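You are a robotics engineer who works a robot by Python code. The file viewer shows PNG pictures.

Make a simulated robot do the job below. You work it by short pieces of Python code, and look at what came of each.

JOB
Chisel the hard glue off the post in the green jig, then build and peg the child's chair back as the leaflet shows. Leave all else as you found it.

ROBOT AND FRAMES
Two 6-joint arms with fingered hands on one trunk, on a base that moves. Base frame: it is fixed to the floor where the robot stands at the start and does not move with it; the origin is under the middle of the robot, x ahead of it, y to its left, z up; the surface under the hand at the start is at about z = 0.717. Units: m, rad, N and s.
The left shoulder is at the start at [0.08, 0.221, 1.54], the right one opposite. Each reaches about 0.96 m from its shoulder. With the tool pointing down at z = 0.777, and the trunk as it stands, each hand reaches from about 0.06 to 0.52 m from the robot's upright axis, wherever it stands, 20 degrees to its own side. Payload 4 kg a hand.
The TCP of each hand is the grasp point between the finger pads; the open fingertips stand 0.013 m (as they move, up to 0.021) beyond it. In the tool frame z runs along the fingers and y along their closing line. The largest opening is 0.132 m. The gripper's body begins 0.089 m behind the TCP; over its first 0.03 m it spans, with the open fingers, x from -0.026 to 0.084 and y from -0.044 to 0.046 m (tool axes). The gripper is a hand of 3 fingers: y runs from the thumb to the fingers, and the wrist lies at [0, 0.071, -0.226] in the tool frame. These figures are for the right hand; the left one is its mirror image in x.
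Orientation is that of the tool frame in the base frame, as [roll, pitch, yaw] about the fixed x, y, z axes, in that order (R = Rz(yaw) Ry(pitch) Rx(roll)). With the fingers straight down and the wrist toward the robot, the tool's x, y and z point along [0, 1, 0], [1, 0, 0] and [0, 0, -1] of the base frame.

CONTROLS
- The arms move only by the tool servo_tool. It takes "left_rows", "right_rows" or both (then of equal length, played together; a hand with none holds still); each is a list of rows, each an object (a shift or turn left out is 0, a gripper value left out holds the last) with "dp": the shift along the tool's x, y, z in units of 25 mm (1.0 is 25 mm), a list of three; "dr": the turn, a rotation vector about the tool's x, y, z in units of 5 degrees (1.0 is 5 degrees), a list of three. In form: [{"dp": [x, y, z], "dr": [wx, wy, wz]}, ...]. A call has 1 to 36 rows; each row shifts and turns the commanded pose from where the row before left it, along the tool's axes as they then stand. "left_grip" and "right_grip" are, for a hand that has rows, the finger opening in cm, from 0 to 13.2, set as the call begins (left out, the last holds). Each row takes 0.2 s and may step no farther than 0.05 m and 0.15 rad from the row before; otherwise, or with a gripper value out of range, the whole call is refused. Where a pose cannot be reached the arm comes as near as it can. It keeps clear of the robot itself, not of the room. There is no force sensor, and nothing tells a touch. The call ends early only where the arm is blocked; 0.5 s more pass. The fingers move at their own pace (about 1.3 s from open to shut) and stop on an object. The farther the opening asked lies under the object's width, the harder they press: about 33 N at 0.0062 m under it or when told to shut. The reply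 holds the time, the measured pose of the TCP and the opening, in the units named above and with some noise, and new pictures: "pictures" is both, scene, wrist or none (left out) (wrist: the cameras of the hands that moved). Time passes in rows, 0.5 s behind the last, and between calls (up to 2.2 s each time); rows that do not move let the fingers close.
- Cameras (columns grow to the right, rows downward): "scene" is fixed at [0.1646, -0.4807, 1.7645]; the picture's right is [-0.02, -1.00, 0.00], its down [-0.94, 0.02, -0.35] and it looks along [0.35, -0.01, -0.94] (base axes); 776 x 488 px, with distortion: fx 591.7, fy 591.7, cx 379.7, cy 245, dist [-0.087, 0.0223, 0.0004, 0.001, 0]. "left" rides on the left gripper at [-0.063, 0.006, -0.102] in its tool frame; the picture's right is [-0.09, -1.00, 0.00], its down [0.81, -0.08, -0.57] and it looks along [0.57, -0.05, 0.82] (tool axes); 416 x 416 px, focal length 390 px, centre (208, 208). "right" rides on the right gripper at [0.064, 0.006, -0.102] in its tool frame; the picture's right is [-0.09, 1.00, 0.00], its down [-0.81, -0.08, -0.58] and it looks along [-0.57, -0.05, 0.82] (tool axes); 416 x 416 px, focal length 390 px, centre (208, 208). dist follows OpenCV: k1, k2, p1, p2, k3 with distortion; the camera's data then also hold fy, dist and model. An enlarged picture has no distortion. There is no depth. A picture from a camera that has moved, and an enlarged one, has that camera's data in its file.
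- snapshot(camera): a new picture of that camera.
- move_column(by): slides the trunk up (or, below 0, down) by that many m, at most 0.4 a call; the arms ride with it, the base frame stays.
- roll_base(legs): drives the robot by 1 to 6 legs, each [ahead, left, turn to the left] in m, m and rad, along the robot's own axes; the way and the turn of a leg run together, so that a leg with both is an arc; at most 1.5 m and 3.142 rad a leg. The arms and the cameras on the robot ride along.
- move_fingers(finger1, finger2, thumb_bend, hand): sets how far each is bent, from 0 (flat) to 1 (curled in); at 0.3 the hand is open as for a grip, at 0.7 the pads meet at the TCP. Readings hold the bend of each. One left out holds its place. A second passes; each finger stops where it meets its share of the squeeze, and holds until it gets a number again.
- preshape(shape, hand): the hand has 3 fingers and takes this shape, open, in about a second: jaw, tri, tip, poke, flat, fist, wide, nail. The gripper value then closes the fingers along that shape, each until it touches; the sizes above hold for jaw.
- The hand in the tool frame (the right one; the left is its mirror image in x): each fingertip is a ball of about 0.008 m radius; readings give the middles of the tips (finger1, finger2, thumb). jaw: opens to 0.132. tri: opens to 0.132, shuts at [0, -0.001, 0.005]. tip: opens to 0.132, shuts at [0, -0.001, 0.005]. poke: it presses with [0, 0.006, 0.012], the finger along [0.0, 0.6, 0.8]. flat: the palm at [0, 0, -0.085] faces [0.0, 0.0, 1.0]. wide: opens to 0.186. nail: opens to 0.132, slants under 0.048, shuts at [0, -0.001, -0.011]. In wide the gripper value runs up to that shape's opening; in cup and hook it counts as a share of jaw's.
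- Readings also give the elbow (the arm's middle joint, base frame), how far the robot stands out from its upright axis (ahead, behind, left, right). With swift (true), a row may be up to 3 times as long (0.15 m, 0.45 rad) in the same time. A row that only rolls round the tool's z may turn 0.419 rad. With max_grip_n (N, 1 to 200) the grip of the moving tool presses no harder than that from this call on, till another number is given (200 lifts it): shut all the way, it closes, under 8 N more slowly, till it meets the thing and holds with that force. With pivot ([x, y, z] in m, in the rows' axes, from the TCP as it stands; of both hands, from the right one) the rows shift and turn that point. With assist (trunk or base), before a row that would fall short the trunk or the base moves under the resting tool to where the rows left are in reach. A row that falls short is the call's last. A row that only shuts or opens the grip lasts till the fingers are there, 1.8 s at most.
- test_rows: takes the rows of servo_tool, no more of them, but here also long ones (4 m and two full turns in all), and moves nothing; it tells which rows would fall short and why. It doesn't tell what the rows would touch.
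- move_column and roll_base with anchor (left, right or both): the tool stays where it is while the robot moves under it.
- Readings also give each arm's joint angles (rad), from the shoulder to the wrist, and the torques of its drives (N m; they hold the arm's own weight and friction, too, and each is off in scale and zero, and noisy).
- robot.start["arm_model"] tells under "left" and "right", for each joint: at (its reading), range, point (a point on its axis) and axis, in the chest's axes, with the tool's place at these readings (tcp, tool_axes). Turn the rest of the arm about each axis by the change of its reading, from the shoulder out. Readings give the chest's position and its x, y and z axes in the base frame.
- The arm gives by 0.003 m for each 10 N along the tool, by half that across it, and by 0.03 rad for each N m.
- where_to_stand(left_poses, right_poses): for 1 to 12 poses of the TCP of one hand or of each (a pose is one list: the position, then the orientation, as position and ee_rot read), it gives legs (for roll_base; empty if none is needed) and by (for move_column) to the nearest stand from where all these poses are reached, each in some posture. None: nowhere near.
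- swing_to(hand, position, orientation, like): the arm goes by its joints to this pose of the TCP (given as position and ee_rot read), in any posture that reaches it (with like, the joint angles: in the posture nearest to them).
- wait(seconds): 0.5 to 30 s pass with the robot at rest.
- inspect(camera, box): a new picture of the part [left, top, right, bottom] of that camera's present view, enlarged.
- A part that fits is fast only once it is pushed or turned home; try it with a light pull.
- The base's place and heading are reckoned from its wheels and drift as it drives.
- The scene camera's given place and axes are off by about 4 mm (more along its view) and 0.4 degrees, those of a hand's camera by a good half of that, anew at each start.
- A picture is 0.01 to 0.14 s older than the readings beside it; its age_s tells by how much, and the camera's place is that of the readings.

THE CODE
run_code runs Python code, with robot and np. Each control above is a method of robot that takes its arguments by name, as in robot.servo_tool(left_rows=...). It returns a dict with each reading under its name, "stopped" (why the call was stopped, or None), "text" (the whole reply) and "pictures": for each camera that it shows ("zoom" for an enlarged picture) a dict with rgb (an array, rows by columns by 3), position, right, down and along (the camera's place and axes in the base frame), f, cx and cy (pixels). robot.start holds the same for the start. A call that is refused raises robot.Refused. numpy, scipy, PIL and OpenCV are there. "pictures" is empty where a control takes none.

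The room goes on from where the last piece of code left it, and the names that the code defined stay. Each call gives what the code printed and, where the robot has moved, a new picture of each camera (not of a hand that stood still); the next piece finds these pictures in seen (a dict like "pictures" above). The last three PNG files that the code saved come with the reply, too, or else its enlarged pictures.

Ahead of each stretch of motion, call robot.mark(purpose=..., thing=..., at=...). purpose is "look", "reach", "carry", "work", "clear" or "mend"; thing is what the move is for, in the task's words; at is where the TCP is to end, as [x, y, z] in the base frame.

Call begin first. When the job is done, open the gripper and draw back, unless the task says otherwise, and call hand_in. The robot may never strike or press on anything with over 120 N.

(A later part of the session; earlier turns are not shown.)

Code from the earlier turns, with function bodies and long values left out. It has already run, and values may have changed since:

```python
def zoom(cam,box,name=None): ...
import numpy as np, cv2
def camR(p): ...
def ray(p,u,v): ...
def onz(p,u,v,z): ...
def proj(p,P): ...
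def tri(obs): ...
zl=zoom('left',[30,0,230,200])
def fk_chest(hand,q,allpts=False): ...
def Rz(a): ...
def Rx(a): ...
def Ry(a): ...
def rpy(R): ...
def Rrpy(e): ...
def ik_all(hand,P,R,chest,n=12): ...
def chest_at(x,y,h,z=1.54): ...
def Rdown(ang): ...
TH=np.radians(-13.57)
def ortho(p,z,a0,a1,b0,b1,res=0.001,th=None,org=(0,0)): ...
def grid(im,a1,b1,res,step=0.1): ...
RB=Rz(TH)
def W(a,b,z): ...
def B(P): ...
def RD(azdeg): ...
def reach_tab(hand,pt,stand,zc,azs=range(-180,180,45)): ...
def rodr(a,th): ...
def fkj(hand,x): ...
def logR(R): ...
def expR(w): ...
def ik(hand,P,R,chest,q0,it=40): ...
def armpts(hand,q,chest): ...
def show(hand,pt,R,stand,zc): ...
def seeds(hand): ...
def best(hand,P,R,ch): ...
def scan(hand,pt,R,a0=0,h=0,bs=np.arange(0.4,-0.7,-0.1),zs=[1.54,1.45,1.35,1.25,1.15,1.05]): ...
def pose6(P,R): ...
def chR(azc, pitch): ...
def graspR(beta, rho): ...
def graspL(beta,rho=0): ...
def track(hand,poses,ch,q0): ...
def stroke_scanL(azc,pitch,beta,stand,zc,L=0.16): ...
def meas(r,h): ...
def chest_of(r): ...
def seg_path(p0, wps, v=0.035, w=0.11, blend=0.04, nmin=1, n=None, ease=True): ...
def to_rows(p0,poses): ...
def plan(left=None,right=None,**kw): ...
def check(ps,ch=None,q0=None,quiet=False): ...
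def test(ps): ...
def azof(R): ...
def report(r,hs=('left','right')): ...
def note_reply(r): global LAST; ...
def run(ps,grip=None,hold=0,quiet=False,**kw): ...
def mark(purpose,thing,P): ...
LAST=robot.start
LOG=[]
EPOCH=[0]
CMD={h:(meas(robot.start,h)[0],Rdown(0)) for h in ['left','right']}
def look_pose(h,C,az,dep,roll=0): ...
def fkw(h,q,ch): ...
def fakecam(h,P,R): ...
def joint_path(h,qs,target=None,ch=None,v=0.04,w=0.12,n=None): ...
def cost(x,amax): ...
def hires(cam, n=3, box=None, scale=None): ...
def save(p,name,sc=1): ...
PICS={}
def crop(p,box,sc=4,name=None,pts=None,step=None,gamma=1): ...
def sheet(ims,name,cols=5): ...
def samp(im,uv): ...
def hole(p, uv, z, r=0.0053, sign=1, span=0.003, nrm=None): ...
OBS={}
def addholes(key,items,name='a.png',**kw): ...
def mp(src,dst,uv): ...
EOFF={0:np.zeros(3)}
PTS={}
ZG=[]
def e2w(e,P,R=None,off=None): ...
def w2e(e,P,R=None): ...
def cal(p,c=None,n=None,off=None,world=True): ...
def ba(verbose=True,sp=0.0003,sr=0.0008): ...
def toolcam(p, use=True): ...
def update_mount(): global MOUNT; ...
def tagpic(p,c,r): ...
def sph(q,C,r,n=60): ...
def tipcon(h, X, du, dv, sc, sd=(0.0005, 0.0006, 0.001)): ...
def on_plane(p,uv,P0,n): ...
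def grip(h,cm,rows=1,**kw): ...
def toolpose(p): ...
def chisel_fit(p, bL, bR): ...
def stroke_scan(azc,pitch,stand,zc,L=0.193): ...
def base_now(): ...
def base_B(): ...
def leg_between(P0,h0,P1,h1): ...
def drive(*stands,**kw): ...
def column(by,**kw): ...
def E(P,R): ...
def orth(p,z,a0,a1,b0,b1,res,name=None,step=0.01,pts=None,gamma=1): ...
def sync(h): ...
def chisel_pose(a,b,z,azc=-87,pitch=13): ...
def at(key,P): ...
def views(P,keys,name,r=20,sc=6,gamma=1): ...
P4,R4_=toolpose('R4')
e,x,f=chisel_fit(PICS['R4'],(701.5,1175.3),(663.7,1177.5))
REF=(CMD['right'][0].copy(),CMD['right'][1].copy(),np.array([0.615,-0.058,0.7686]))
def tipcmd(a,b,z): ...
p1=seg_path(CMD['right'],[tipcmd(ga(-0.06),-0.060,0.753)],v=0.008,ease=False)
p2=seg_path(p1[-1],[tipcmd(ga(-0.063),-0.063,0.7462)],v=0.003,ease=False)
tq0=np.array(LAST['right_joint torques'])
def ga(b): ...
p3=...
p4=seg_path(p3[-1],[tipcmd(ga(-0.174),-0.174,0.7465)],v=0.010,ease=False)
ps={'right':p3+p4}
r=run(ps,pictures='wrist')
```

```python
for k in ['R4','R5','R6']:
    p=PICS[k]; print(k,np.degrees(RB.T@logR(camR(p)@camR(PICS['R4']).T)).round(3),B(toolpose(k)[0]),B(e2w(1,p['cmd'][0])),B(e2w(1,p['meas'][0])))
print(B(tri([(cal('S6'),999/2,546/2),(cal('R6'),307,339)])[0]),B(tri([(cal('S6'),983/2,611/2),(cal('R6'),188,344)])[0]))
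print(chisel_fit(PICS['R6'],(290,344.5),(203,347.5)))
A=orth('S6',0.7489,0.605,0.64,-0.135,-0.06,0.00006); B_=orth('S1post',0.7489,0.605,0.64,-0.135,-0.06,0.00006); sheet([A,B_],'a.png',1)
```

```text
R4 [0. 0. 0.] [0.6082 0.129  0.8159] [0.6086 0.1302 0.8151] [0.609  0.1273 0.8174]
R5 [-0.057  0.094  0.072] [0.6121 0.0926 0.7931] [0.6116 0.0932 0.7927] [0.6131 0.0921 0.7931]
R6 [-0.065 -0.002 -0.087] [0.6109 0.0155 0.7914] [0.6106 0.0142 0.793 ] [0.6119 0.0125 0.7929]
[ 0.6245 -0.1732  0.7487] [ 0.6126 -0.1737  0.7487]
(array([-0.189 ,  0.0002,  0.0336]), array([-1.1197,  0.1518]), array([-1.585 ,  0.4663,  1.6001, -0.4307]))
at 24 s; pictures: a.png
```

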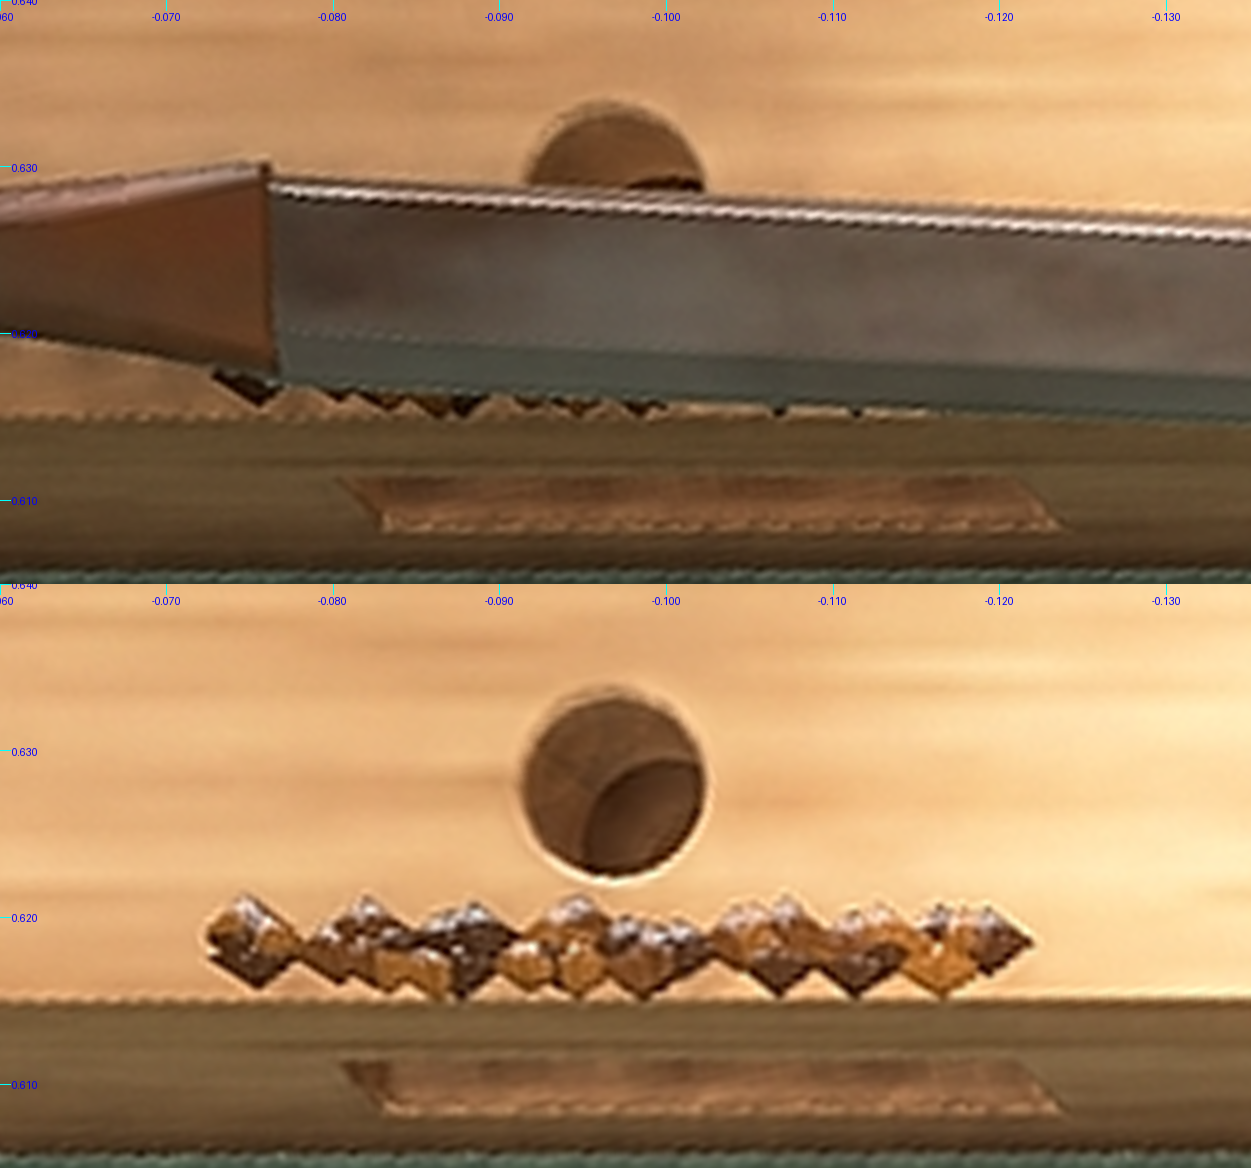

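```python
ET=np.array([-0.189,0.0002,0.0336]); GR=graspR(9.0,0)
ch0=chest_of(LAST)
for pitch in [20,28,35,45]:
    s=''
    for dz in [0,0.02,0.045]:
        ch=(ch0[0]+[0,0,dz],ch0[1])
        poses=[chisel_pose(0.618,b,0.745,-88,pitch) for b in [-0.06,-0.13,-0.18,-0.25,-0.32,-0.375]]
        o=track('right',poses,ch,LAST['right_joint angles'])
        s+=' | '+' '.join('%.2f'%m if e<1e-3 else ' -- ' for q,e,m,k in o)
    print(pitch,s)
for l in LOG: print(l['t'],l['right_joint torques'],l['right_bend'],l['right_fingertips'])
```

```text
20  | 0.19 0.13 0.12 0.13 0.19 0.31 | 0.30 0.23 0.22 0.24 0.30  --  |  --  0.24 0.23  --   --   -- 
28  | 0.09 0.04 0.03 0.04 0.11  --  | 0.17 0.12 0.11 0.14 0.28  --  | 0.31 0.26 0.26 0.19  --   -- 
35  | 0.01  --   --   --  0.09  --  | 0.09 0.05 0.05 0.09  --   --  | 0.21 0.17 0.19  --   --   -- 
45  |  --   --   --   --   --   --  | 0.00  --   --  0.10  --   --  | 0.11 0.10 0.16  --   --   -- 
5.5 [0.08, 8.8, 0.13, 8.14, -0.51, 0.12, 0.07] [0.52, 0.52, 0.52] [[0.012, 0.0381, 0.0049], [-0.0125, 0.038, 0.0049], [-0.0001, -0.0393, 0.0031]]
7.3 [-0.43, 10.44, 0.11, 5.96, -0.35, 0.24, 0.16] [0.55, 0.55, 0.55] [[0.0119, 0.0326, 0.0052], [-0.0125, 0.0332, 0.005], [0.0004, -0.034, 0.0044]]
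8.9 [-0.32, 11.23, 0.27, 6.71, -0.33, 0.22, 0.16] [0.62, 0.62, 0.63] [[0.0117, 0.0214, 0.0052], [-0.0117, 0.0212, 0.0047], [0.0006, -0.0185, 0.003]]
10.8 [-0.17, 10.34, 0.08, 8.54, -0.5, -0.04, 0.1] [0.62, 0.62, 0.63] [[0.0117, 0.0214, 0.0052], [-0.0117, 0.0212, 0.0047], [0.0006, -0.0185, 0.003]]
13.1 [-0.38, 10.13, 0.3, 7.85, -0.54, 0.0, 0.2] [0.62, 0.63, 0.63] [[0.0117, 0.0214, 0.0052], [-0.0117, 0.0212, 0.0047], [0.0006, -0.0185, 0.003]]
17.1 [0.37, 15.25, 0.33, 7.46, 0.29, -0.66, 0.06] [0.62, 0.63, 0.63] [[0.0117, 0.0214, 0.0052], [-0.0117, 0.0193, 0.0052], [-0.0005, -0.0189, 0.0029]]
20.4 [0.57, 16.16, 0.28, 6.18, 0.03, -0.52, 0.04] [0.62, 0.63, 0.63] [[0.0116, 0.0208, 0.0051], [-0.0117, 0.0198, 0.0043], [0.0002, -0.0189, 0.0042]]
23.6 [0.29, 14.79, 0.13, 6.55, 0.02, -0.66, -0.01] [0.62, 0.63, 0.63] [[0.0125, 0.0217, 0.0041], [-0.0117, 0.0198, 0.0043], [0.0002, -0.0189, 0.0042]]
at 24 s; pictures: none, as the robot has not moved
```

```python
mark('work','hard glue on the post',chisel_pose(0.618,-0.29,0.74,-88,28)[0])
# offset between the commanded and the true edge (bench axes), from the last picture
def tip_of(pose): 
    P,R=e2w(EPOCH[0],*pose); return B(P+R@ET)
OFF=tip_of(CMD['right'])-np.array([0.6185,-0.1735,0.7487]); print(OFF)
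r=column(0.02)
def cp(b,z,pitch,a=None,azc=-88): return chisel_pose((0.618-0.0016*(b+0.1) if a is None else a)+OFF[0],b+OFF[1],z,azc,pitch)
p1=seg_path(CMD['right'],[cp(-0.168,0.753,29)],v=0.012,w=0.06)
p2=seg_path(p1[-1],[cp(-0.176,0.742,29)],v=0.005,ease=False)
p3=seg_path(p2[-1],[cp(-0.250,0.734,29)],v=0.008,ease=False)
p4=seg_path(p3[-1],[cp(-0.285,0.734,29)],v=0.012,ease=False)
ps={'right':p1+p2+p3+p4}; check(ps)
r=run(ps,pictures='wrist'); print(r['right_joint torques'])
PICS['R7']=hires('right',1); 
PICS['S7']=hires('scene',6,box=(225,195,350,270)); save(PICS['S7'],'b.png',2)
for k in ['R7']:
    p=PICS[k]; print(k,np.degrees(RB.T@logR(toolpose(k)[1]@e2w(1,*p['cmd'])[1].T)).round(3),B(toolpose(k)[0]),B(e2w(1,p['cmd'][0])),B(e2w(1,p['meas'][0])))
```

```text
[-0.0002  0.0005  0.0025]
left B [-0.1382  0.6164  1.0951] az 10.9 err mm [0.1 0.  0.3] deg [0. 0. 0.] w 0.132 q [ 0.84 -0.18  2.25 -0.19 -1.81 -1.42]
right B [0.6132 0.0171 0.8133] az 3.0 err mm [ 1.7 -1.   0.1] deg [ 0.01  0.21 -0.01] w 0.0254 q [ 0.83  0.37  0.74  0.05 -1.81  0.  ]
t 24.7 stopped None chest z 1.5609 base [0.0132, 0.0491, 0.664]
right rows 23 err 0.0000 margin (0.07, 4, 6) dq 0.07 elbow z 1.22 q [ 1.24  0.58  0.39  0.   -1.73 -0.51]
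right B [ 0.6156 -0.1166  0.8296] az 2.7 err mm [ 1.  -2.  -0.6] deg [-0.23 -0.04  0.05] w 0.0254 q [ 1.24  0.55  0.46 -0.   -1.77 -0.51]
t 30.8 stopped None chest z 1.5587 base [0.0132, 0.0491, 0.664]
[0.07, 16.65, 0.66, 5.44, 0.37, -0.72, -0.13]
R7 [-0.278  0.045  0.169] [ 0.6129 -0.1189  0.8297] [ 0.6121 -0.1185  0.8302] [ 0.6131 -0.1205  0.8296]
at 31 s; pictures: scene, right, left, b.png
```

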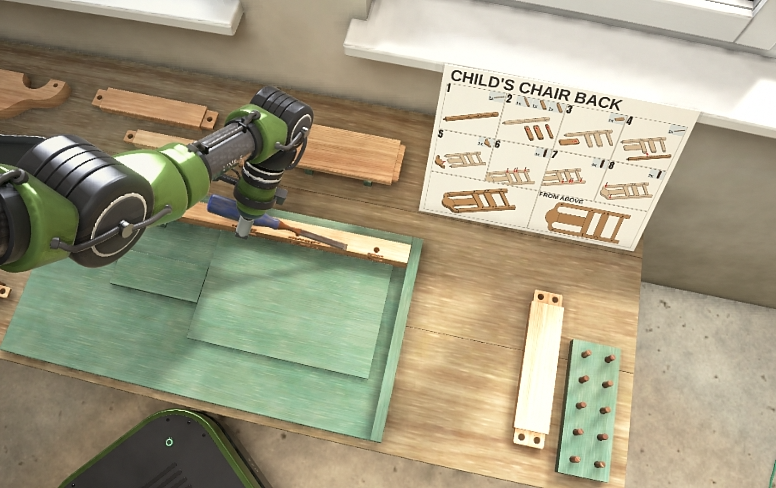

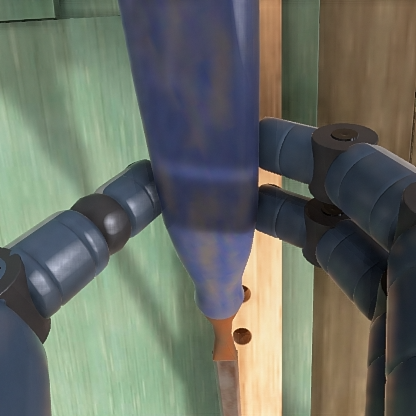

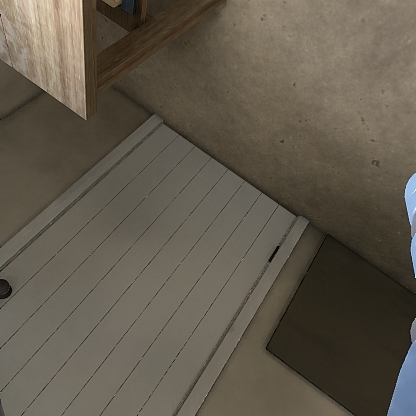

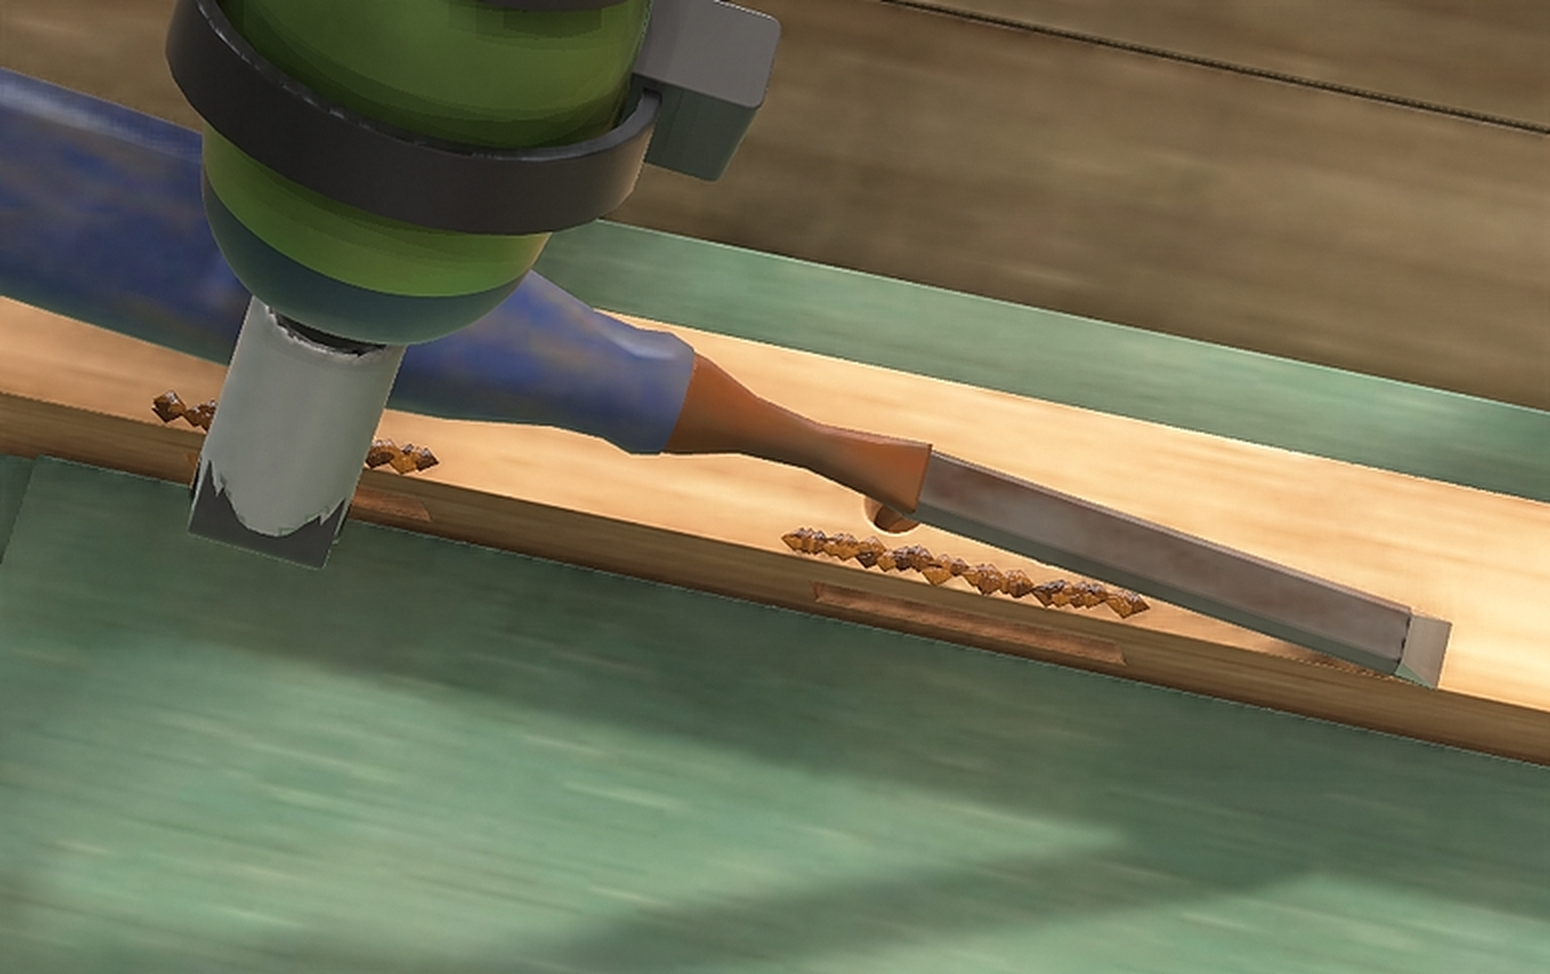

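```python
A=orth('S7',0.7489,0.608,0.63,-0.25,-0.175,0.00006); B_=orth('S1post',0.7489,0.608,0.63,-0.25,-0.175,0.00006); sheet([A,B_],'a.png',1)
PICS['R7']=hires('right',3); save(PICS['R7'],'b.png')
print(LAST['right_fingertips'],LAST['right_bend'],LAST['right_width'])
print(B(onz(cal('S7'),1451/2,623/2,0.7489)),B(onz(cal('S7'),1438/2,687/2,0.7489)))
```

```text
[[0.0125, 0.0217, 0.0041], [-0.012, 0.0193, 0.0042], [0.0002, -0.0189, 0.0042]] [0.62, 0.64, 0.63] 0.0254
[ 0.627  -0.2929  0.7489] [ 0.6156 -0.2935  0.7489]
at 31 s; pictures: a.png, b.png
```

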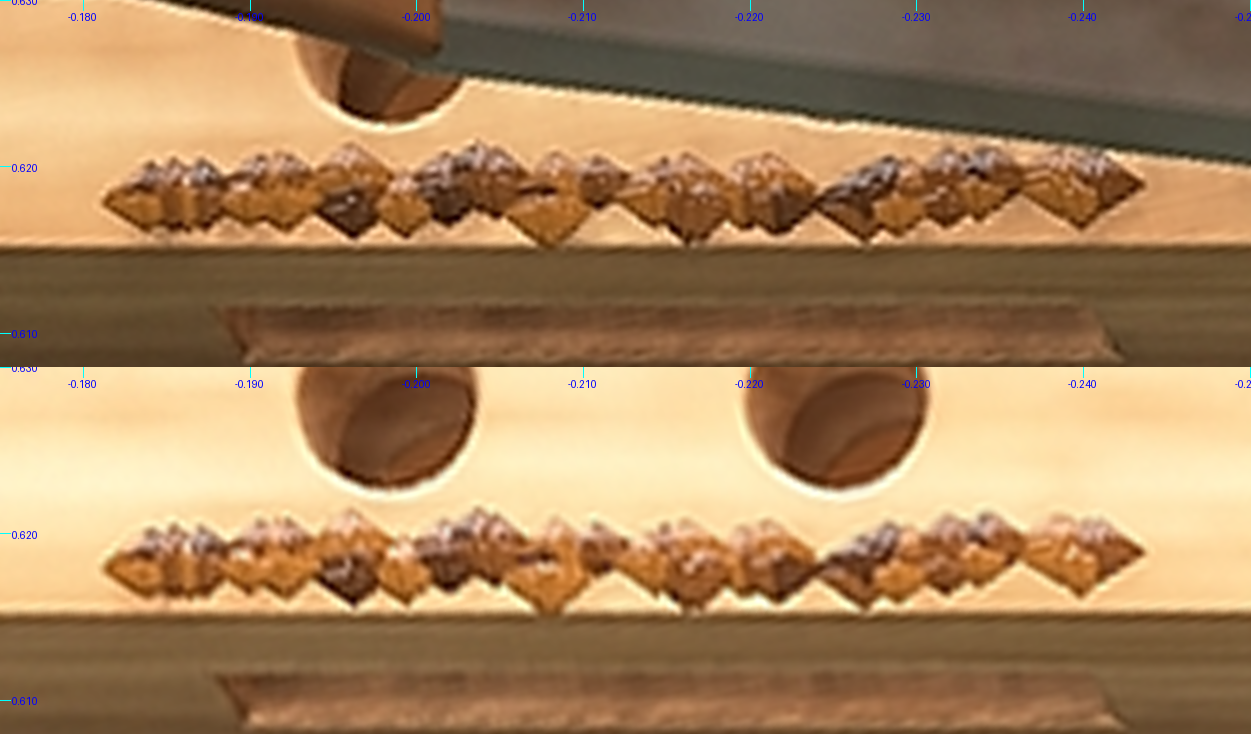

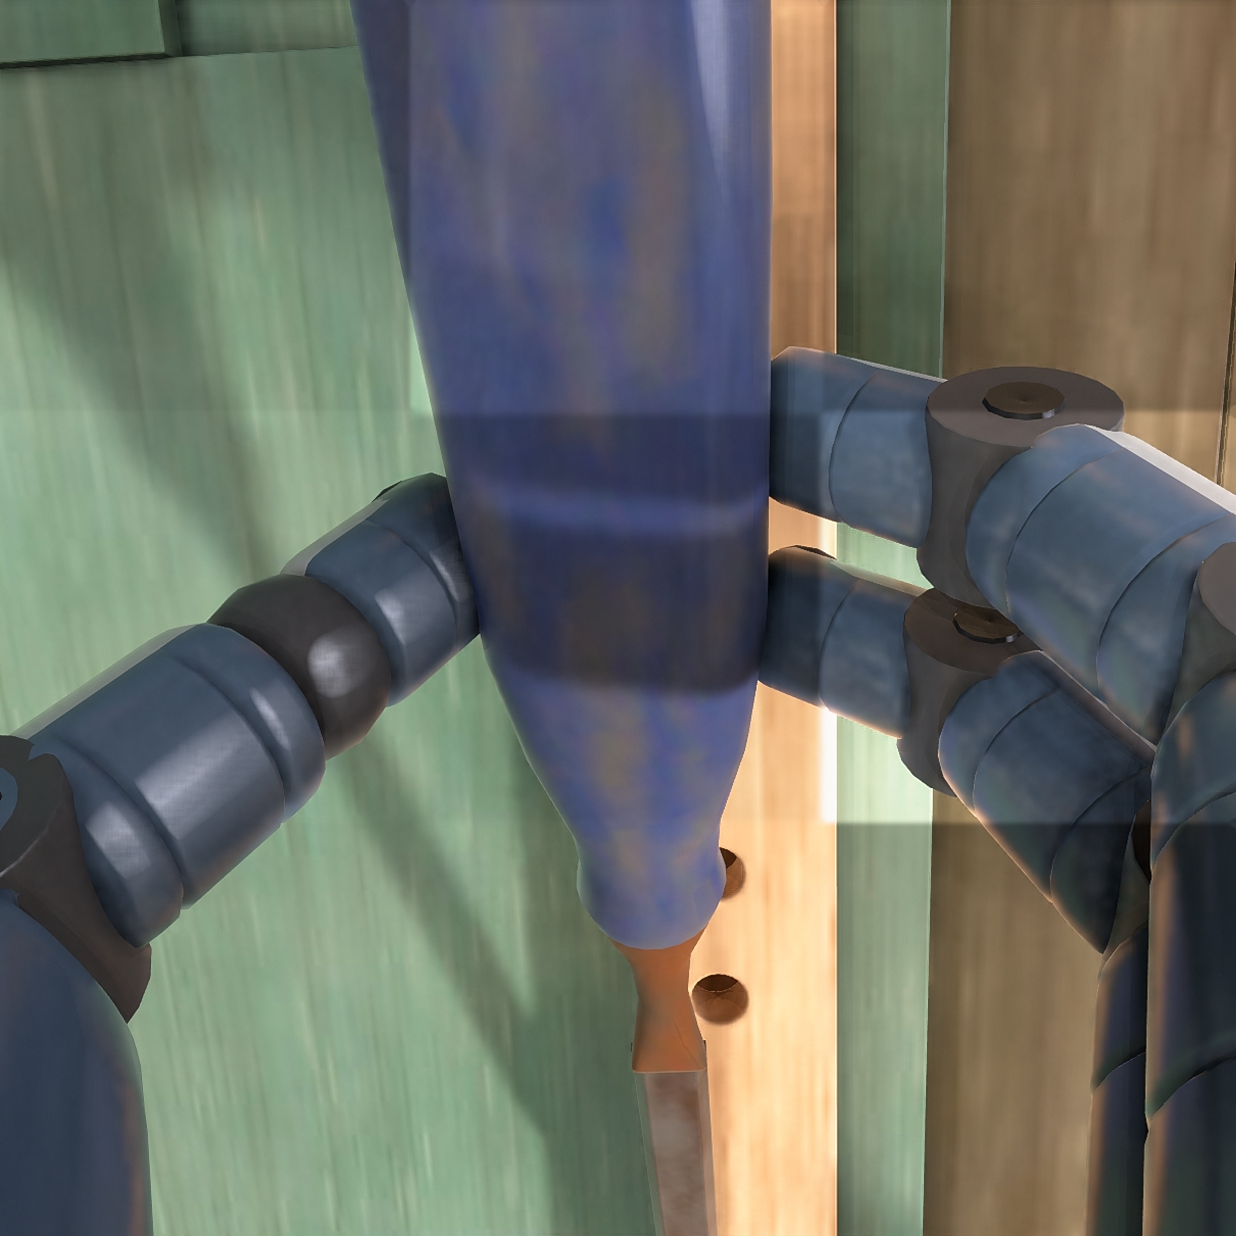

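```python
P,R=CMD['right']
tp=(P+np.array([0,0,0.045])+W(-0.04,0,0),Rz(np.radians(15))@chisel_pose(0,0,0,-88,15)[1])
ps=plan(right=[(P+np.array([0,0,0.025]),R),tp],v=0.02,blend=0.02); check(ps)
mark('mend','chisel',tp[0])
r=run(ps,pictures='wrist'); print(r['right_joint torques'])
PICS['R8']=hires('right',3,box=(140,277,277,416)); save(PICS['R8'],'a.png')
sheet([crop(PICS['R7'],(560,860,780,1236),2,step=20)],'b.png')
for k in ['R8']:
    p=PICS[k]; print(k,np.degrees(RB.T@logR(toolpose(k)[1]@e2w(1,*p['cmd'])[1].T)).round(3),p['f'],p['cx'],p['cy'],PICS['R7']['f'],PICS['R7']['cx'],PICS['R7']['cy'])
print(mp(PICS['R7'],PICS['R8'],(668,1072)),mp(PICS['R4'],PICS['R8'],(668,1004)))
```

```text
right rows 7 err 0.0106 margin (0.0, 4, 3) dq 0.15 elbow z 1.20 q [ 1.11  0.19  1.2  -0.28 -2.01 -0.59]
right B [ 0.5952 -0.1137  0.8641] az 10.1 err mm [ 20.6   0.9 -11.1] deg [ 7.02  1.3  -7.56] w 0.0253 q [ 1.18  0.3   1.   -0.14 -2.01 -0.55]
t 32.6 stopped None chest z 1.5587 base [0.0132, 0.0491, 0.664]
[-0.14, 14.19, 0.2, 7.23, -0.09, -0.6, 0.01]
R8 [ 7.046  1.272 -7.524] 1149.1 206.5 -97.4 1157.3 618.1 618.1
[182.3797 199.3531] [191.7527 204.6163]
at 33 s; pictures: scene, right, a.png, b.png
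```

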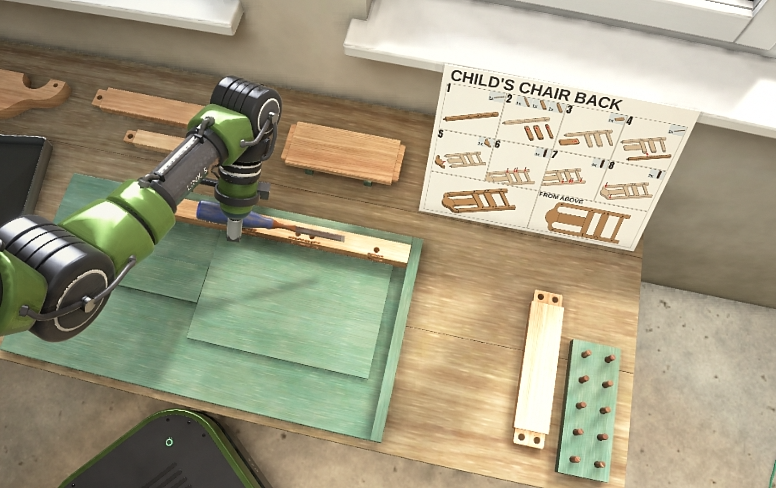

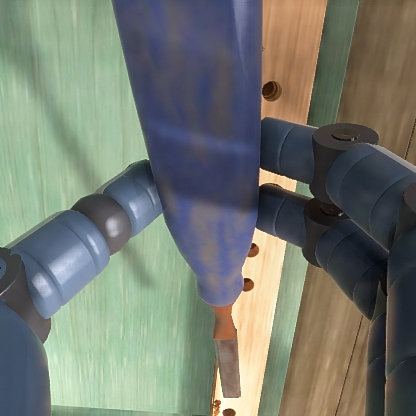

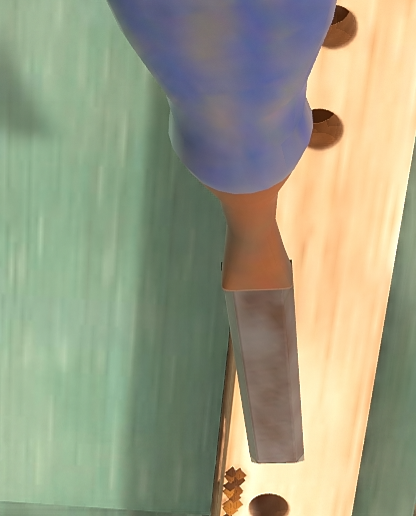

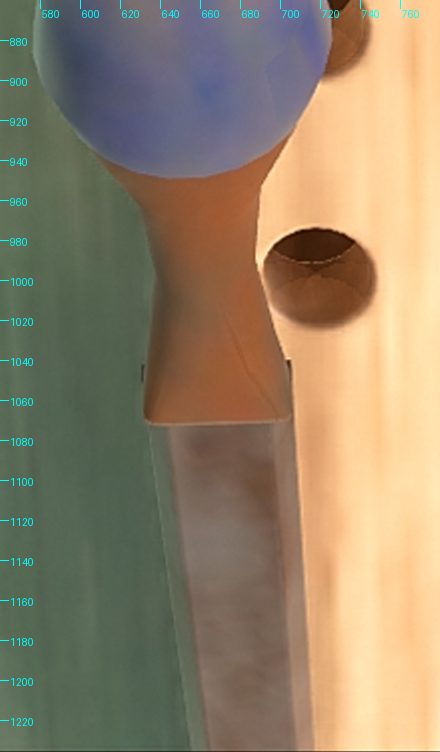

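```python
print(r['text'][:300]); print(r['text'][-300:])
def pressR(C,extra):   # right hand, fingers toward the edge, leaning 'extra' beyond the blade's normal
    R0_=np.array([[0,1,0],[1,0,0],[0,0,-1.]]).T
    return C@Ry(np.radians(extra))@R0_
def two_scan(stand,zc,azc=-87,pitch=25,extra=15):
    p=W(stand[0],stand[1],0); ch=chest_at(p[0],p[1],TH+np.radians(stand[2]),zc); C=chR(azc,pitch); RL=C@graspL(9); RR=pressR(C,extra); s=''
    tips=[W(0.618,b,0.749) for b in [-0.375,-0.25,-0.15,-0.06]]
    o=track('left',[(t-C[:,0]*0.19,RL) for t in tips],ch,[-0.6,0.8,0,1.0,0,-1.0,-2.3])
    k=min(o,key=lambda x:x[2] if x[1]<1e-3 else -1); s+='%.2f/%d'%(k[2],k[3]) if k[1]<1e-3 else ' --   '
    o=track('right',[(t-C[:,0]*0.055+C[:,2]*0.012,RR) for t in tips],ch,[0.3,0.8,0,1.0,0.5,-1.5,1.0])
    k=min(o,key=lambda x:x[2] if x[1]<1e-3 else -1); s+=' %.2f/%d'%(k[2],k[3]) if k[1]<1e-3 else '  --   '
    return s
print(B(pressR(chR(-90,25),15)@np.array([0,0.071,-0.226])))
zs_=[1.45,1.40,1.35,1.30,1.25]; print(zs_)
for stand in [(0,-0.05,0),(0,0.0,0),(0,0.05,0),(0,0.1,0),(0,0,-15),(0,0.07,-15),(0,0.0,13),(0,-0.05,13),(0.03,0,0)]:
  for azc in [-87,-80]:
    print('%18s'%(stand,),azc,' | '.join(two_scan(stand,zc,azc) for zc in zs_))
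```

```text
t: 32.6
left_position: [0.0104, 0.6314, 1.0954]
left_ee_rot: [2.574, -0.288, 1.703]
left_width: 0.132
left_shape: jaw
left_bend: [0.3, 0.3, 0.3]
left_fingertips: [[-0.0125, 0.0734, 0.005], [0.0119, 0.0744, 0.006], [0.0003, -0.0752, 0.0046]]
left_joint angles: [0.84, -0.182, 0.0, 2.251, -0.188, -1.80
 turn about the tool's z of: [0.0, -2.443]
trunk travel left (down, up): [-0.813, 0.027]
robot x, y, heading: [0.0132, 0.0491, 0.664]
stands out: [0.43, 0.29, 0.514, 0.719]
chest position: [0.0135, 0.0473, 1.5587]
chest axes: [[0.7869, 0.6171, -0.0011], [-0.6171, 0.7869, 0.0009], [0.0014, 0.0, 1.0]]
[ 0.     -0.1997  0.1275]
[1.45, 1.4, 1.35, 1.3, 1.25]
     (0, -0.05, 0) -87  --     --    |  --     --    | 0.10/5  --    | 0.04/5 0.05/4 |  --     --   
     (0, -0.05, 0) -80  --     --    |  --     --    | 0.23/5  --    | 0.16/5  --    | 0.10/5  --   
       (0, 0.0, 0) -87  --     --    |  --     --    |  --     --    | 0.13/5  --    | 0.07/5  --   
       (0, 0.0, 0) -80  --     --    |  --     --    |  --     --    | 0.25/5  --    | 0.18/5  --   
      (0, 0.05, 0) -87  --     --    |  --     --    |  --     --    |  --     --    |  --     --   
      (0, 0.05, 0) -80  --     --    |  --     --    |  --     --    |  --     --    |  --     --   
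       (0, 0.1, 0) -87  --     --    |  --     --    |  --     --    |  --     --    |  --     --   
       (0, 0.1, 0) -80  --     --    |  --     --    |  --     --    |  --     --    |  --     --   
       (0, 0, -15) -87  --     --    | 0.22/5  --    | 0.15/5  --    | 0.09/5  --    | 0.02/5  --   
       (0, 0, -15) -80  --     --    | 0.36/5  --    | 0.28/5  --    | 0.21/5  --    | 0.13/5  --   
    (0, 0.07, -15) -87  --     --    |  --     --    |  --     --    | 0.22/5  --    | 0.15/5  --   
    (0, 0.07, -15) -80  --     --    |  --     --    |  --     --    | 0.33/5  --    | 0.25/5  --   
      (0, 0.0, 13) -87  --     --    |  --     --    |  --     --    |  --     --    |  --     --   
      (0, 0.0, 13) -80  --     --    |  --     --    |  --     --    |  --     --    |  --     --   
    (0, -0.05, 13) -87  --     --    |  --     --    |  --    0.06/4 |  --     --    | 0.01/5  --   
    (0, -0.05, 13) -80  --     --    |  --     --    |  --     --    |  --     --    | 0.13/5  --   
      (0.03, 0, 0) -87  --     --    |  --     --    | 0.20/5  --    | 0.14/5  --    | 0.07/5  --   
      (0.03, 0, 0) -80  --     --    |  --     --    | 0.33/5  --    | 0.25/5  --    | 0.18/5  --
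at 33 s; pictures: none, as the robot has not moved
```

```python
print(r['text'][r['text'].find('right_elbow'):])
def two_scan(stand,zc,azc=-87,pitch=25,extra=15,yaw=0,roll=0):
    p=W(stand[0],stand[1],0); ch=chest_at(p[0],p[1],TH+np.radians(stand[2]),zc); C=chR(azc,pitch); RR=RB@Ry(np.radians(-roll))@RB.T@pressR(C,extra)@Rz(np.radians(yaw)); s=''
    tips=[W(0.618,b,0.749) for b in [-0.375,-0.25,-0.15,-0.06]]
    for t in tips:
        o=best('right',t-C[:,0]*0.055+C[:,2]*0.012,RR,ch); s+=' %.2f'%o[0][1] if o else '  -- '
    return s
for stand in [(0,0,-15),(0,0,0),(0,-0.05,0)]:
  for zc in [1.4,1.32]:
    for extra,yaw,roll in [(15,0,0),(0,0,0),(-15,0,0),(15,0,20),(0,0,20),(0,30,0),(0,45,0),(-10,60,0)]:
        print(stand,zc,extra,yaw,roll,two_scan(stand,zc,extra=extra,yaw=yaw,roll=roll))
```

```text
right_elbow: [0.3357, -0.1502, 1.212]
right hand out of reach, approached as far as the arm can: row 5 (row 5: joint 5 at its end (1 is at the shoulder); short by 0.009 m and 0.07 rad)
right joints allow a turn about the tool's z of: [0.0, -2.443]
trunk travel left (down, up): [-0.813, 0.027]
robot x, y, heading: [0.0132, 0.0491, 0.664]
stands out: [0.43, 0.29, 0.514, 0.719]
chest position: [0.0135, 0.0473, 1.5587]
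chest axes: [[0.7869, 0.6171, -0.0011], [-0.6171, 0.7869, 0.0009], [0.0014, 0.0, 1.0]]
(0, 0, -15) 1.4 15 0 0   --   --   --   -- 
(0, 0, -15) 1.4 0 0 0   --   --   --   -- 
(0, 0, -15) 1.4 -15 0 0   --   --   --   -- 
(0, 0, -15) 1.4 15 0 20   --   --   --   -- 
(0, 0, -15) 1.4 0 0 20   --  0.40 0.59 0.57
(0, 0, -15) 1.4 0 30 0   --   --  0.39 0.30
(0, 0, -15) 1.4 0 45 0   --  0.51 0.64 0.59
(0, 0, -15) 1.4 -10 60 0  0.64 0.80 0.63 0.49
(0, 0, -15) 1.32 15 0 0   --   --   --   -- 
(0, 0, -15) 1.32 0 0 0   --  0.33 0.43 0.57
(0, 0, -15) 1.32 -15 0 0  0.29 0.34 0.46 0.59
(0, 0, -15) 1.32 15 0 20   --  0.25 0.38 0.53
(0, 0, -15) 1.32 0 0 20  0.24 0.36 0.51 0.66
(0, 0, -15) 1.32 0 30 0  0.44 0.57 0.71 0.86
(0, 0, -15) 1.32 0 45 0  0.59 0.71 0.83 0.74
(0, 0, -15) 1.32 -10 60 0  0.74 0.60 0.43 0.28
(0, 0, 0) 1.4 15 0 0   --   --   --   -- 
(0, 0, 0) 1.4 0 0 0   --  0.35 0.46 0.60
(0, 0, 0) 1.4 -15 0 0  0.33 0.39 0.51 0.65
(0, 0, 0) 1.4 15 0 20   --   --  0.38 0.54
(0, 0, 0) 1.4 0 0 20  0.28 0.38 0.54 0.71
(0, 0, 0) 1.4 0 30 0  0.31 0.60 0.75 0.91
(0, 0, 0) 1.4 0 45 0  0.62 0.75 0.90 0.90
(0, 0, 0) 1.4 -10 60 0  0.80 0.75 0.56 0.38
(0, 0, 0) 1.32 15 0 0   --  0.14 0.28 0.43
(0, 0, 0) 1.32 0 0 0  0.08 0.18 0.33 0.48
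(0, 0, 0) 1.32 -15 0 0  0.10 0.21 0.35 0.48
(0, 0, 0) 1.32 15 0 20  0.04 0.14 0.31 0.48
(0, 0, 0) 1.32 0 0 20  0.10 0.26 0.44 0.60
(0, 0, 0) 1.32 0 30 0  0.33 0.47 0.63 0.79
(0, 0, 0) 1.32 0 45 0  0.46 0.62 0.76 0.65
(0, 0, 0) 1.32 -10 60 0  0.63 0.57 0.39 0.22
(0, -0.05, 0) 1.4 15 0 0   --   --   --   -- 
(0, -0.05, 0) 1.4 0 0 0   --  0.40 0.54 0.58
(0, -0.05, 0) 1.4 -15 0 0  0.33 0.45 0.59 0.74
(0, -0.05, 0) 1.4 15 0 20   --  0.32 0.46 0.59
(0, -0.05, 0) 1.4 0 0 20  0.29 0.46 0.63 0.81
(0, -0.05, 0) 1.4 0 30 0  0.52 0.67 0.84 0.87
(0, -0.05, 0) 1.4 0 45 0  0.65 0.82 0.94 0.85
(0, -0.05, 0) 1.4 -10 60 0  0.85 0.66 0.46 0.28
(0, -0.05, 0) 1.32 15 0 0   --  0.20 0.36 0.52
(0, -0.05, 0) 1.32 0 0 0  0.10 0.25 0.41 0.56
(0, -0.05, 0) 1.32 -15 0 0  0.14 0.28 0.42 0.56
(0, -0.05, 0) 1.32 15 0 20  0.05 0.22 0.40 0.58
(0, -0.05, 0) 1.32 0 0 20  0.16 0.35 0.53 0.70
(0, -0.05, 0) 1.32 0 30 0  0.38 0.55 0.72 0.87
(0, -0.05, 0) 1.32 0 45 0  0.52 0.69 0.70 0.59
(0, -0.05, 0) 1.32 -10 60 0  0.68 0.48 0.30 0.13
at 33 s; pictures: none, as the robot has not moved
```

```python
GR=graspR(10.3,0)
def chs(stand,zc):
    p=W(stand[0],stand[1],0); return chest_at(p[0],p[1],TH+np.radians(stand[2]),zc)
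def mg_(hand,P,R,ch):
    o=best(hand,P,R,ch); return '%.2f(%+.1f)'%(o[0][1],o[0][0][6]) if o else '    --    '
for (a,b,azc) in [(0.46,-0.14,-60),(0.47,-0.14,-48),(0.46,-0.2,-50),(0.46,-0.26,-45)]:
    C=chR(azc,0); P=W(a,b,0.739)
    print(a,b,azc,'R now',mg_('right',P,C@GR,chest_of(LAST)),'| R', *[mg_('right',P,C@GR,chs((0,0,-5),z)) for z in [1.56,1.5,1.45]],'| L',*[mg_('left',P,C@graspL(9),chs((0,0,-5),z)) for z in [1.56,1.5,1.45,1.34]])
```

```text
0.46 -0.14 -60 R now 0.51(-0.4) | R     --     0.35(-0.0) 0.10(-0.1) | L     --     0.61(-1.2) 0.87(-1.4) 0.60(-1.6)
0.47 -0.14 -48 R now 0.59(-0.6) | R     --     0.39(-0.2) 0.15(-0.3) | L     --     0.37(-0.9) 0.76(-1.2) 0.48(-1.4)
0.46 -0.2 -50 R now 0.62(-0.7) | R     --     0.34(-0.3) 0.15(-0.4) | L     --         --     0.53(-1.1) 0.49(-1.4)
0.46 -0.26 -45 R now 0.43(-0.9) | R     --     0.40(-0.5) 0.23(-0.6) | L     --         --         --     0.49(-1.2)
at 33 s; pictures: none, as the robot has not moved
```

```python
def query_cmd(h):
    t=robot.test_rows(**{h+'_rows':[{'dp':[0,0,0],'dr':[0,0,0]}]})['text']; import re,ast
    X=np.array(ast.literal_eval(re.search(r'\(base frame\): (\[\[.*?\]\])',t).group(1)))
    P,R=CMD[h]; Y=np.array(LAST[h+'_fingertips'])@R.T+P
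    return B((X-Y).mean(0))*1000
sync('right'); print(query_cmd('right'))
_check=check
def safe(ps,minm=0.02):
    ch=chest_of(LAST)
    for h,poses in ps.items():
        o=track(h,poses,ch,LAST[h+'_joint angles'])
        e=max(x[1] for x in o); m=min(x[2] for x in o[1:] or o)
        if e>5e-4 or m<minm:
            check(ps); raise RuntimeError('path not in reach: %s err %.4f margin %.2f'%(h,e,m))
    check(ps)
C=chR(-60,0); Pl=W(0.46,-0.14,0.7394); Rl=C@GR
P,R=CMD['right']
ps=plan(right=[E(W(0.55,-0.13,0.81),chR(-70,5)@GR),E(Pl+[0,0,0.03],Rl),E(Pl+[0,0,0.004],Rl)],v=0.03,blend=0.025); safe(ps,0.0)
for p in ps['right']: print(B(p[0]).round(3),B(p[0]+p[1]@ET).round(3))
```

```text
[ 0.8782 -1.5624  0.2452]
right rows 10 err 0.0000 margin (0.02, 4, 0) dq 0.07 elbow z 1.18 q [ 1.04 -0.05  1.05 -0.54 -1.51 -0.44]
[ 0.59  -0.115  0.858] [ 0.626 -0.291  0.789]
[ 0.581 -0.118  0.846] [ 0.625 -0.296  0.79 ]
[ 0.57  -0.122  0.832] [ 0.624 -0.301  0.791]
[ 0.558 -0.125  0.818] [ 0.621 -0.305  0.793]
[ 0.541 -0.128  0.805] [ 0.612 -0.306  0.791]
[ 0.518 -0.131  0.794] [ 0.598 -0.305  0.785]
[ 0.494 -0.134  0.783] [ 0.582 -0.305  0.778]
[ 0.47  -0.137  0.772] [ 0.566 -0.303  0.772]
[ 0.463 -0.138  0.755] [ 0.561 -0.303  0.756]
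[ 0.463 -0.138  0.743] [ 0.561 -0.303  0.744]
at 33 s; pictures: scene
```

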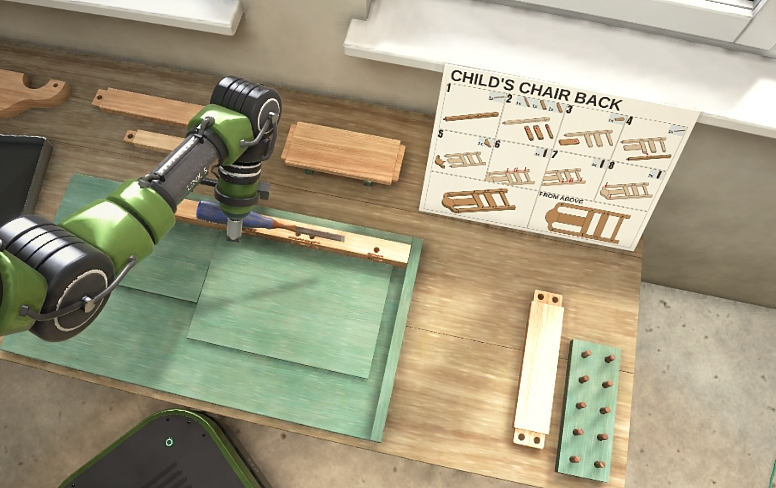

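```python
ps['right']+=seg_path(ps['right'][-1],[E(Pl,Rl)],v=0.002,ease=False)
mark('mend','chisel',E(Pl,Rl)[0])
r=run(ps,pictures='none')
if abs(meas(r,'right')[0][2]-Pl[2])<0.0025:
    r=grip('right',5.0,pictures='none')
    P,R=CMD['right']
    ps=plan(right=[(P-R[:,2]*0.05,R),E(W(0.52,-0.10,0.90),RD(75))],v=0.04); safe(ps)
    mark('clear','chisel',ps['right'][-1][0])
    r=run(ps,pictures='wrist')
```

```text
right B [ 0.4632 -0.14    0.7401] az 30.8 err mm [ 0.4 -2.1  0.7] deg [-0.29  0.13  0.09] w 0.0254 q [ 1.06 -0.04  1.02 -0.55 -1.49 -0.44]
t 36.2 stopped None chest z 1.5596 base [0.0132, 0.0491, 0.664]
right B [ 0.463  -0.1398  0.74  ] az 30.7 err mm [ 0.2 -1.8  0.6] deg [-0.13 -0.04  0.01] w 0.0533 q [ 1.06 -0.04  1.02 -0.55 -1.49 -0.44]
t 37.9 stopped None chest z 1.5596 base [0.0132, 0.0491, 0.664]
right rows 11 err 0.0000 margin (0.31, 4, 5) dq 0.15 elbow z 1.18 q [ 0.92 -0.15  1.66 -0.68 -1.68 -1.35]
right B [ 0.5254 -0.0993  0.9005] az 75.9 err mm [ 3.1 -2.1  0.5] deg [-0.23  0.18  0.17] w 0.0501 q [ 0.92 -0.15  1.67 -0.68 -1.67 -1.36]
t 40.6 stopped None chest z 1.5595 base [0.0132, 0.0491, 0.664]
at 41 s; pictures: scene, right
```

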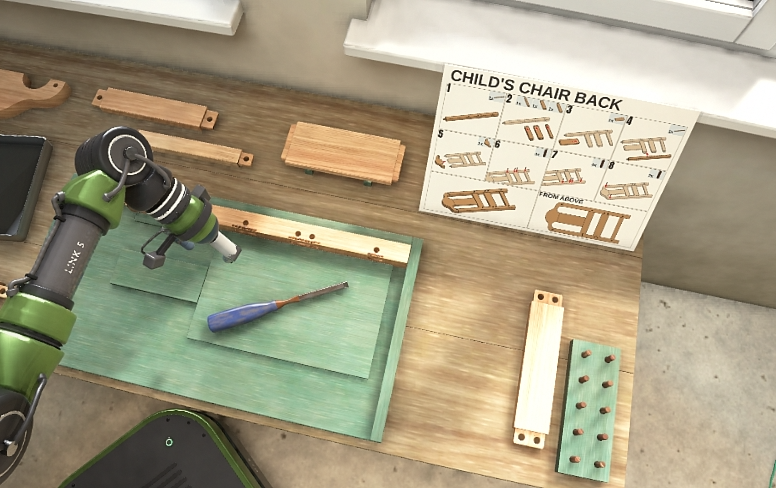

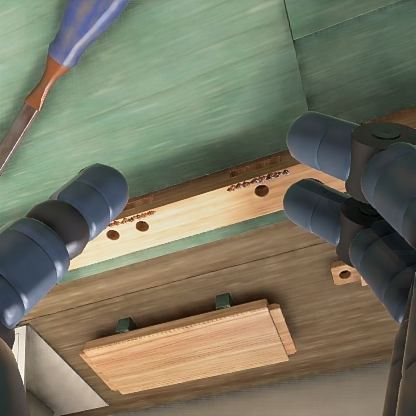

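```python
PICS['R9']=hires('right',3); PICS['S9']=hires('scene',6,box=(195,265,360,345))
ims=addholes('R9',[(n,at('R9',PTS[n]),PTS[n][2]) for n in ['p1a','p1b','p1c','n2']]); sheet(ims,'b.png')
save(PICS['R9'],'a.png'); save(PICS['S9'],'c.png')
def pokeR(az=90,tilt=42): return RD(az)@Rx(np.radians(-tilt))
R=pokeR(); print(B(R@np.array([0,.6,.8])),B(R@np.array([0,.071,-.226])))
R=pokeR(90,-42); print(B(R@np.array([0,.6,.8])),B(R@np.array([0,.071,-.226])))
for stand in [(0,0,-5),(0,0.02,-10)]:
  for zc in [1.38,1.34,1.30]:
    ch=chs(stand,zc); C=chR(-83,25); tips=[W(0.618,b,0.749) for b in [-0.375,-0.25,-0.15,-0.06]]
    print(stand,zc,'R',*[mg_('right',t-C[:,0]*0.055+[0,0,0.015],pokeR(90,-42),ch) for t in tips],'L',*[mg_('left',t-C[:,0]*0.19,C@graspL(9),ch) for t in tips])
```

```text
R9 p1a [777.2 566.3] r 5.59 e 0.06
R9 p1b [422.2 672.2] r 5.57 e 0.06
R9 p1c [335.3 698. ] r 5.53 e 0.03
R9 n2 [1024.9  815.6] r 5.91 e 0.09
[-0.      0.9812 -0.193 ] [ 0.     -0.0985  0.2155]
[ 0.     -0.0894 -0.996 ] [-0.      0.204   0.1204]
(0, 0, -5) 1.38 R     --         --         --         --     L     --     0.66(-2.3) 0.47(-2.5) 0.30(-2.7)
(0, 0, -5) 1.34 R 0.31(-1.2)     --         --         --     L 0.43(-2.1) 0.59(-2.4) 0.41(-2.6) 0.24(-2.8)
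(0, 0, -5) 1.3 R 0.27(-1.4) 0.11(-1.2)     --         --     L 0.63(-2.2) 0.52(-2.5) 0.34(-2.7) 0.19(-2.8)
(0, 0.02, -10) 1.38 R     --         --         --         --     L     --     0.67(-2.3) 0.50(-2.5) 0.33(-2.7)
(0, 0.02, -10) 1.34 R 0.17(-1.0)     --         --         --     L 0.50(-2.1) 0.58(-2.4) 0.43(-2.6) 0.27(-2.7)
(0, 0.02, -10) 1.3 R 0.31(-1.3)     --         --         --     L 0.60(-2.2) 0.50(-2.5) 0.37(-2.6) 0.21(-2.8)
at 41 s; pictures: b.png, a.png, c.png
```

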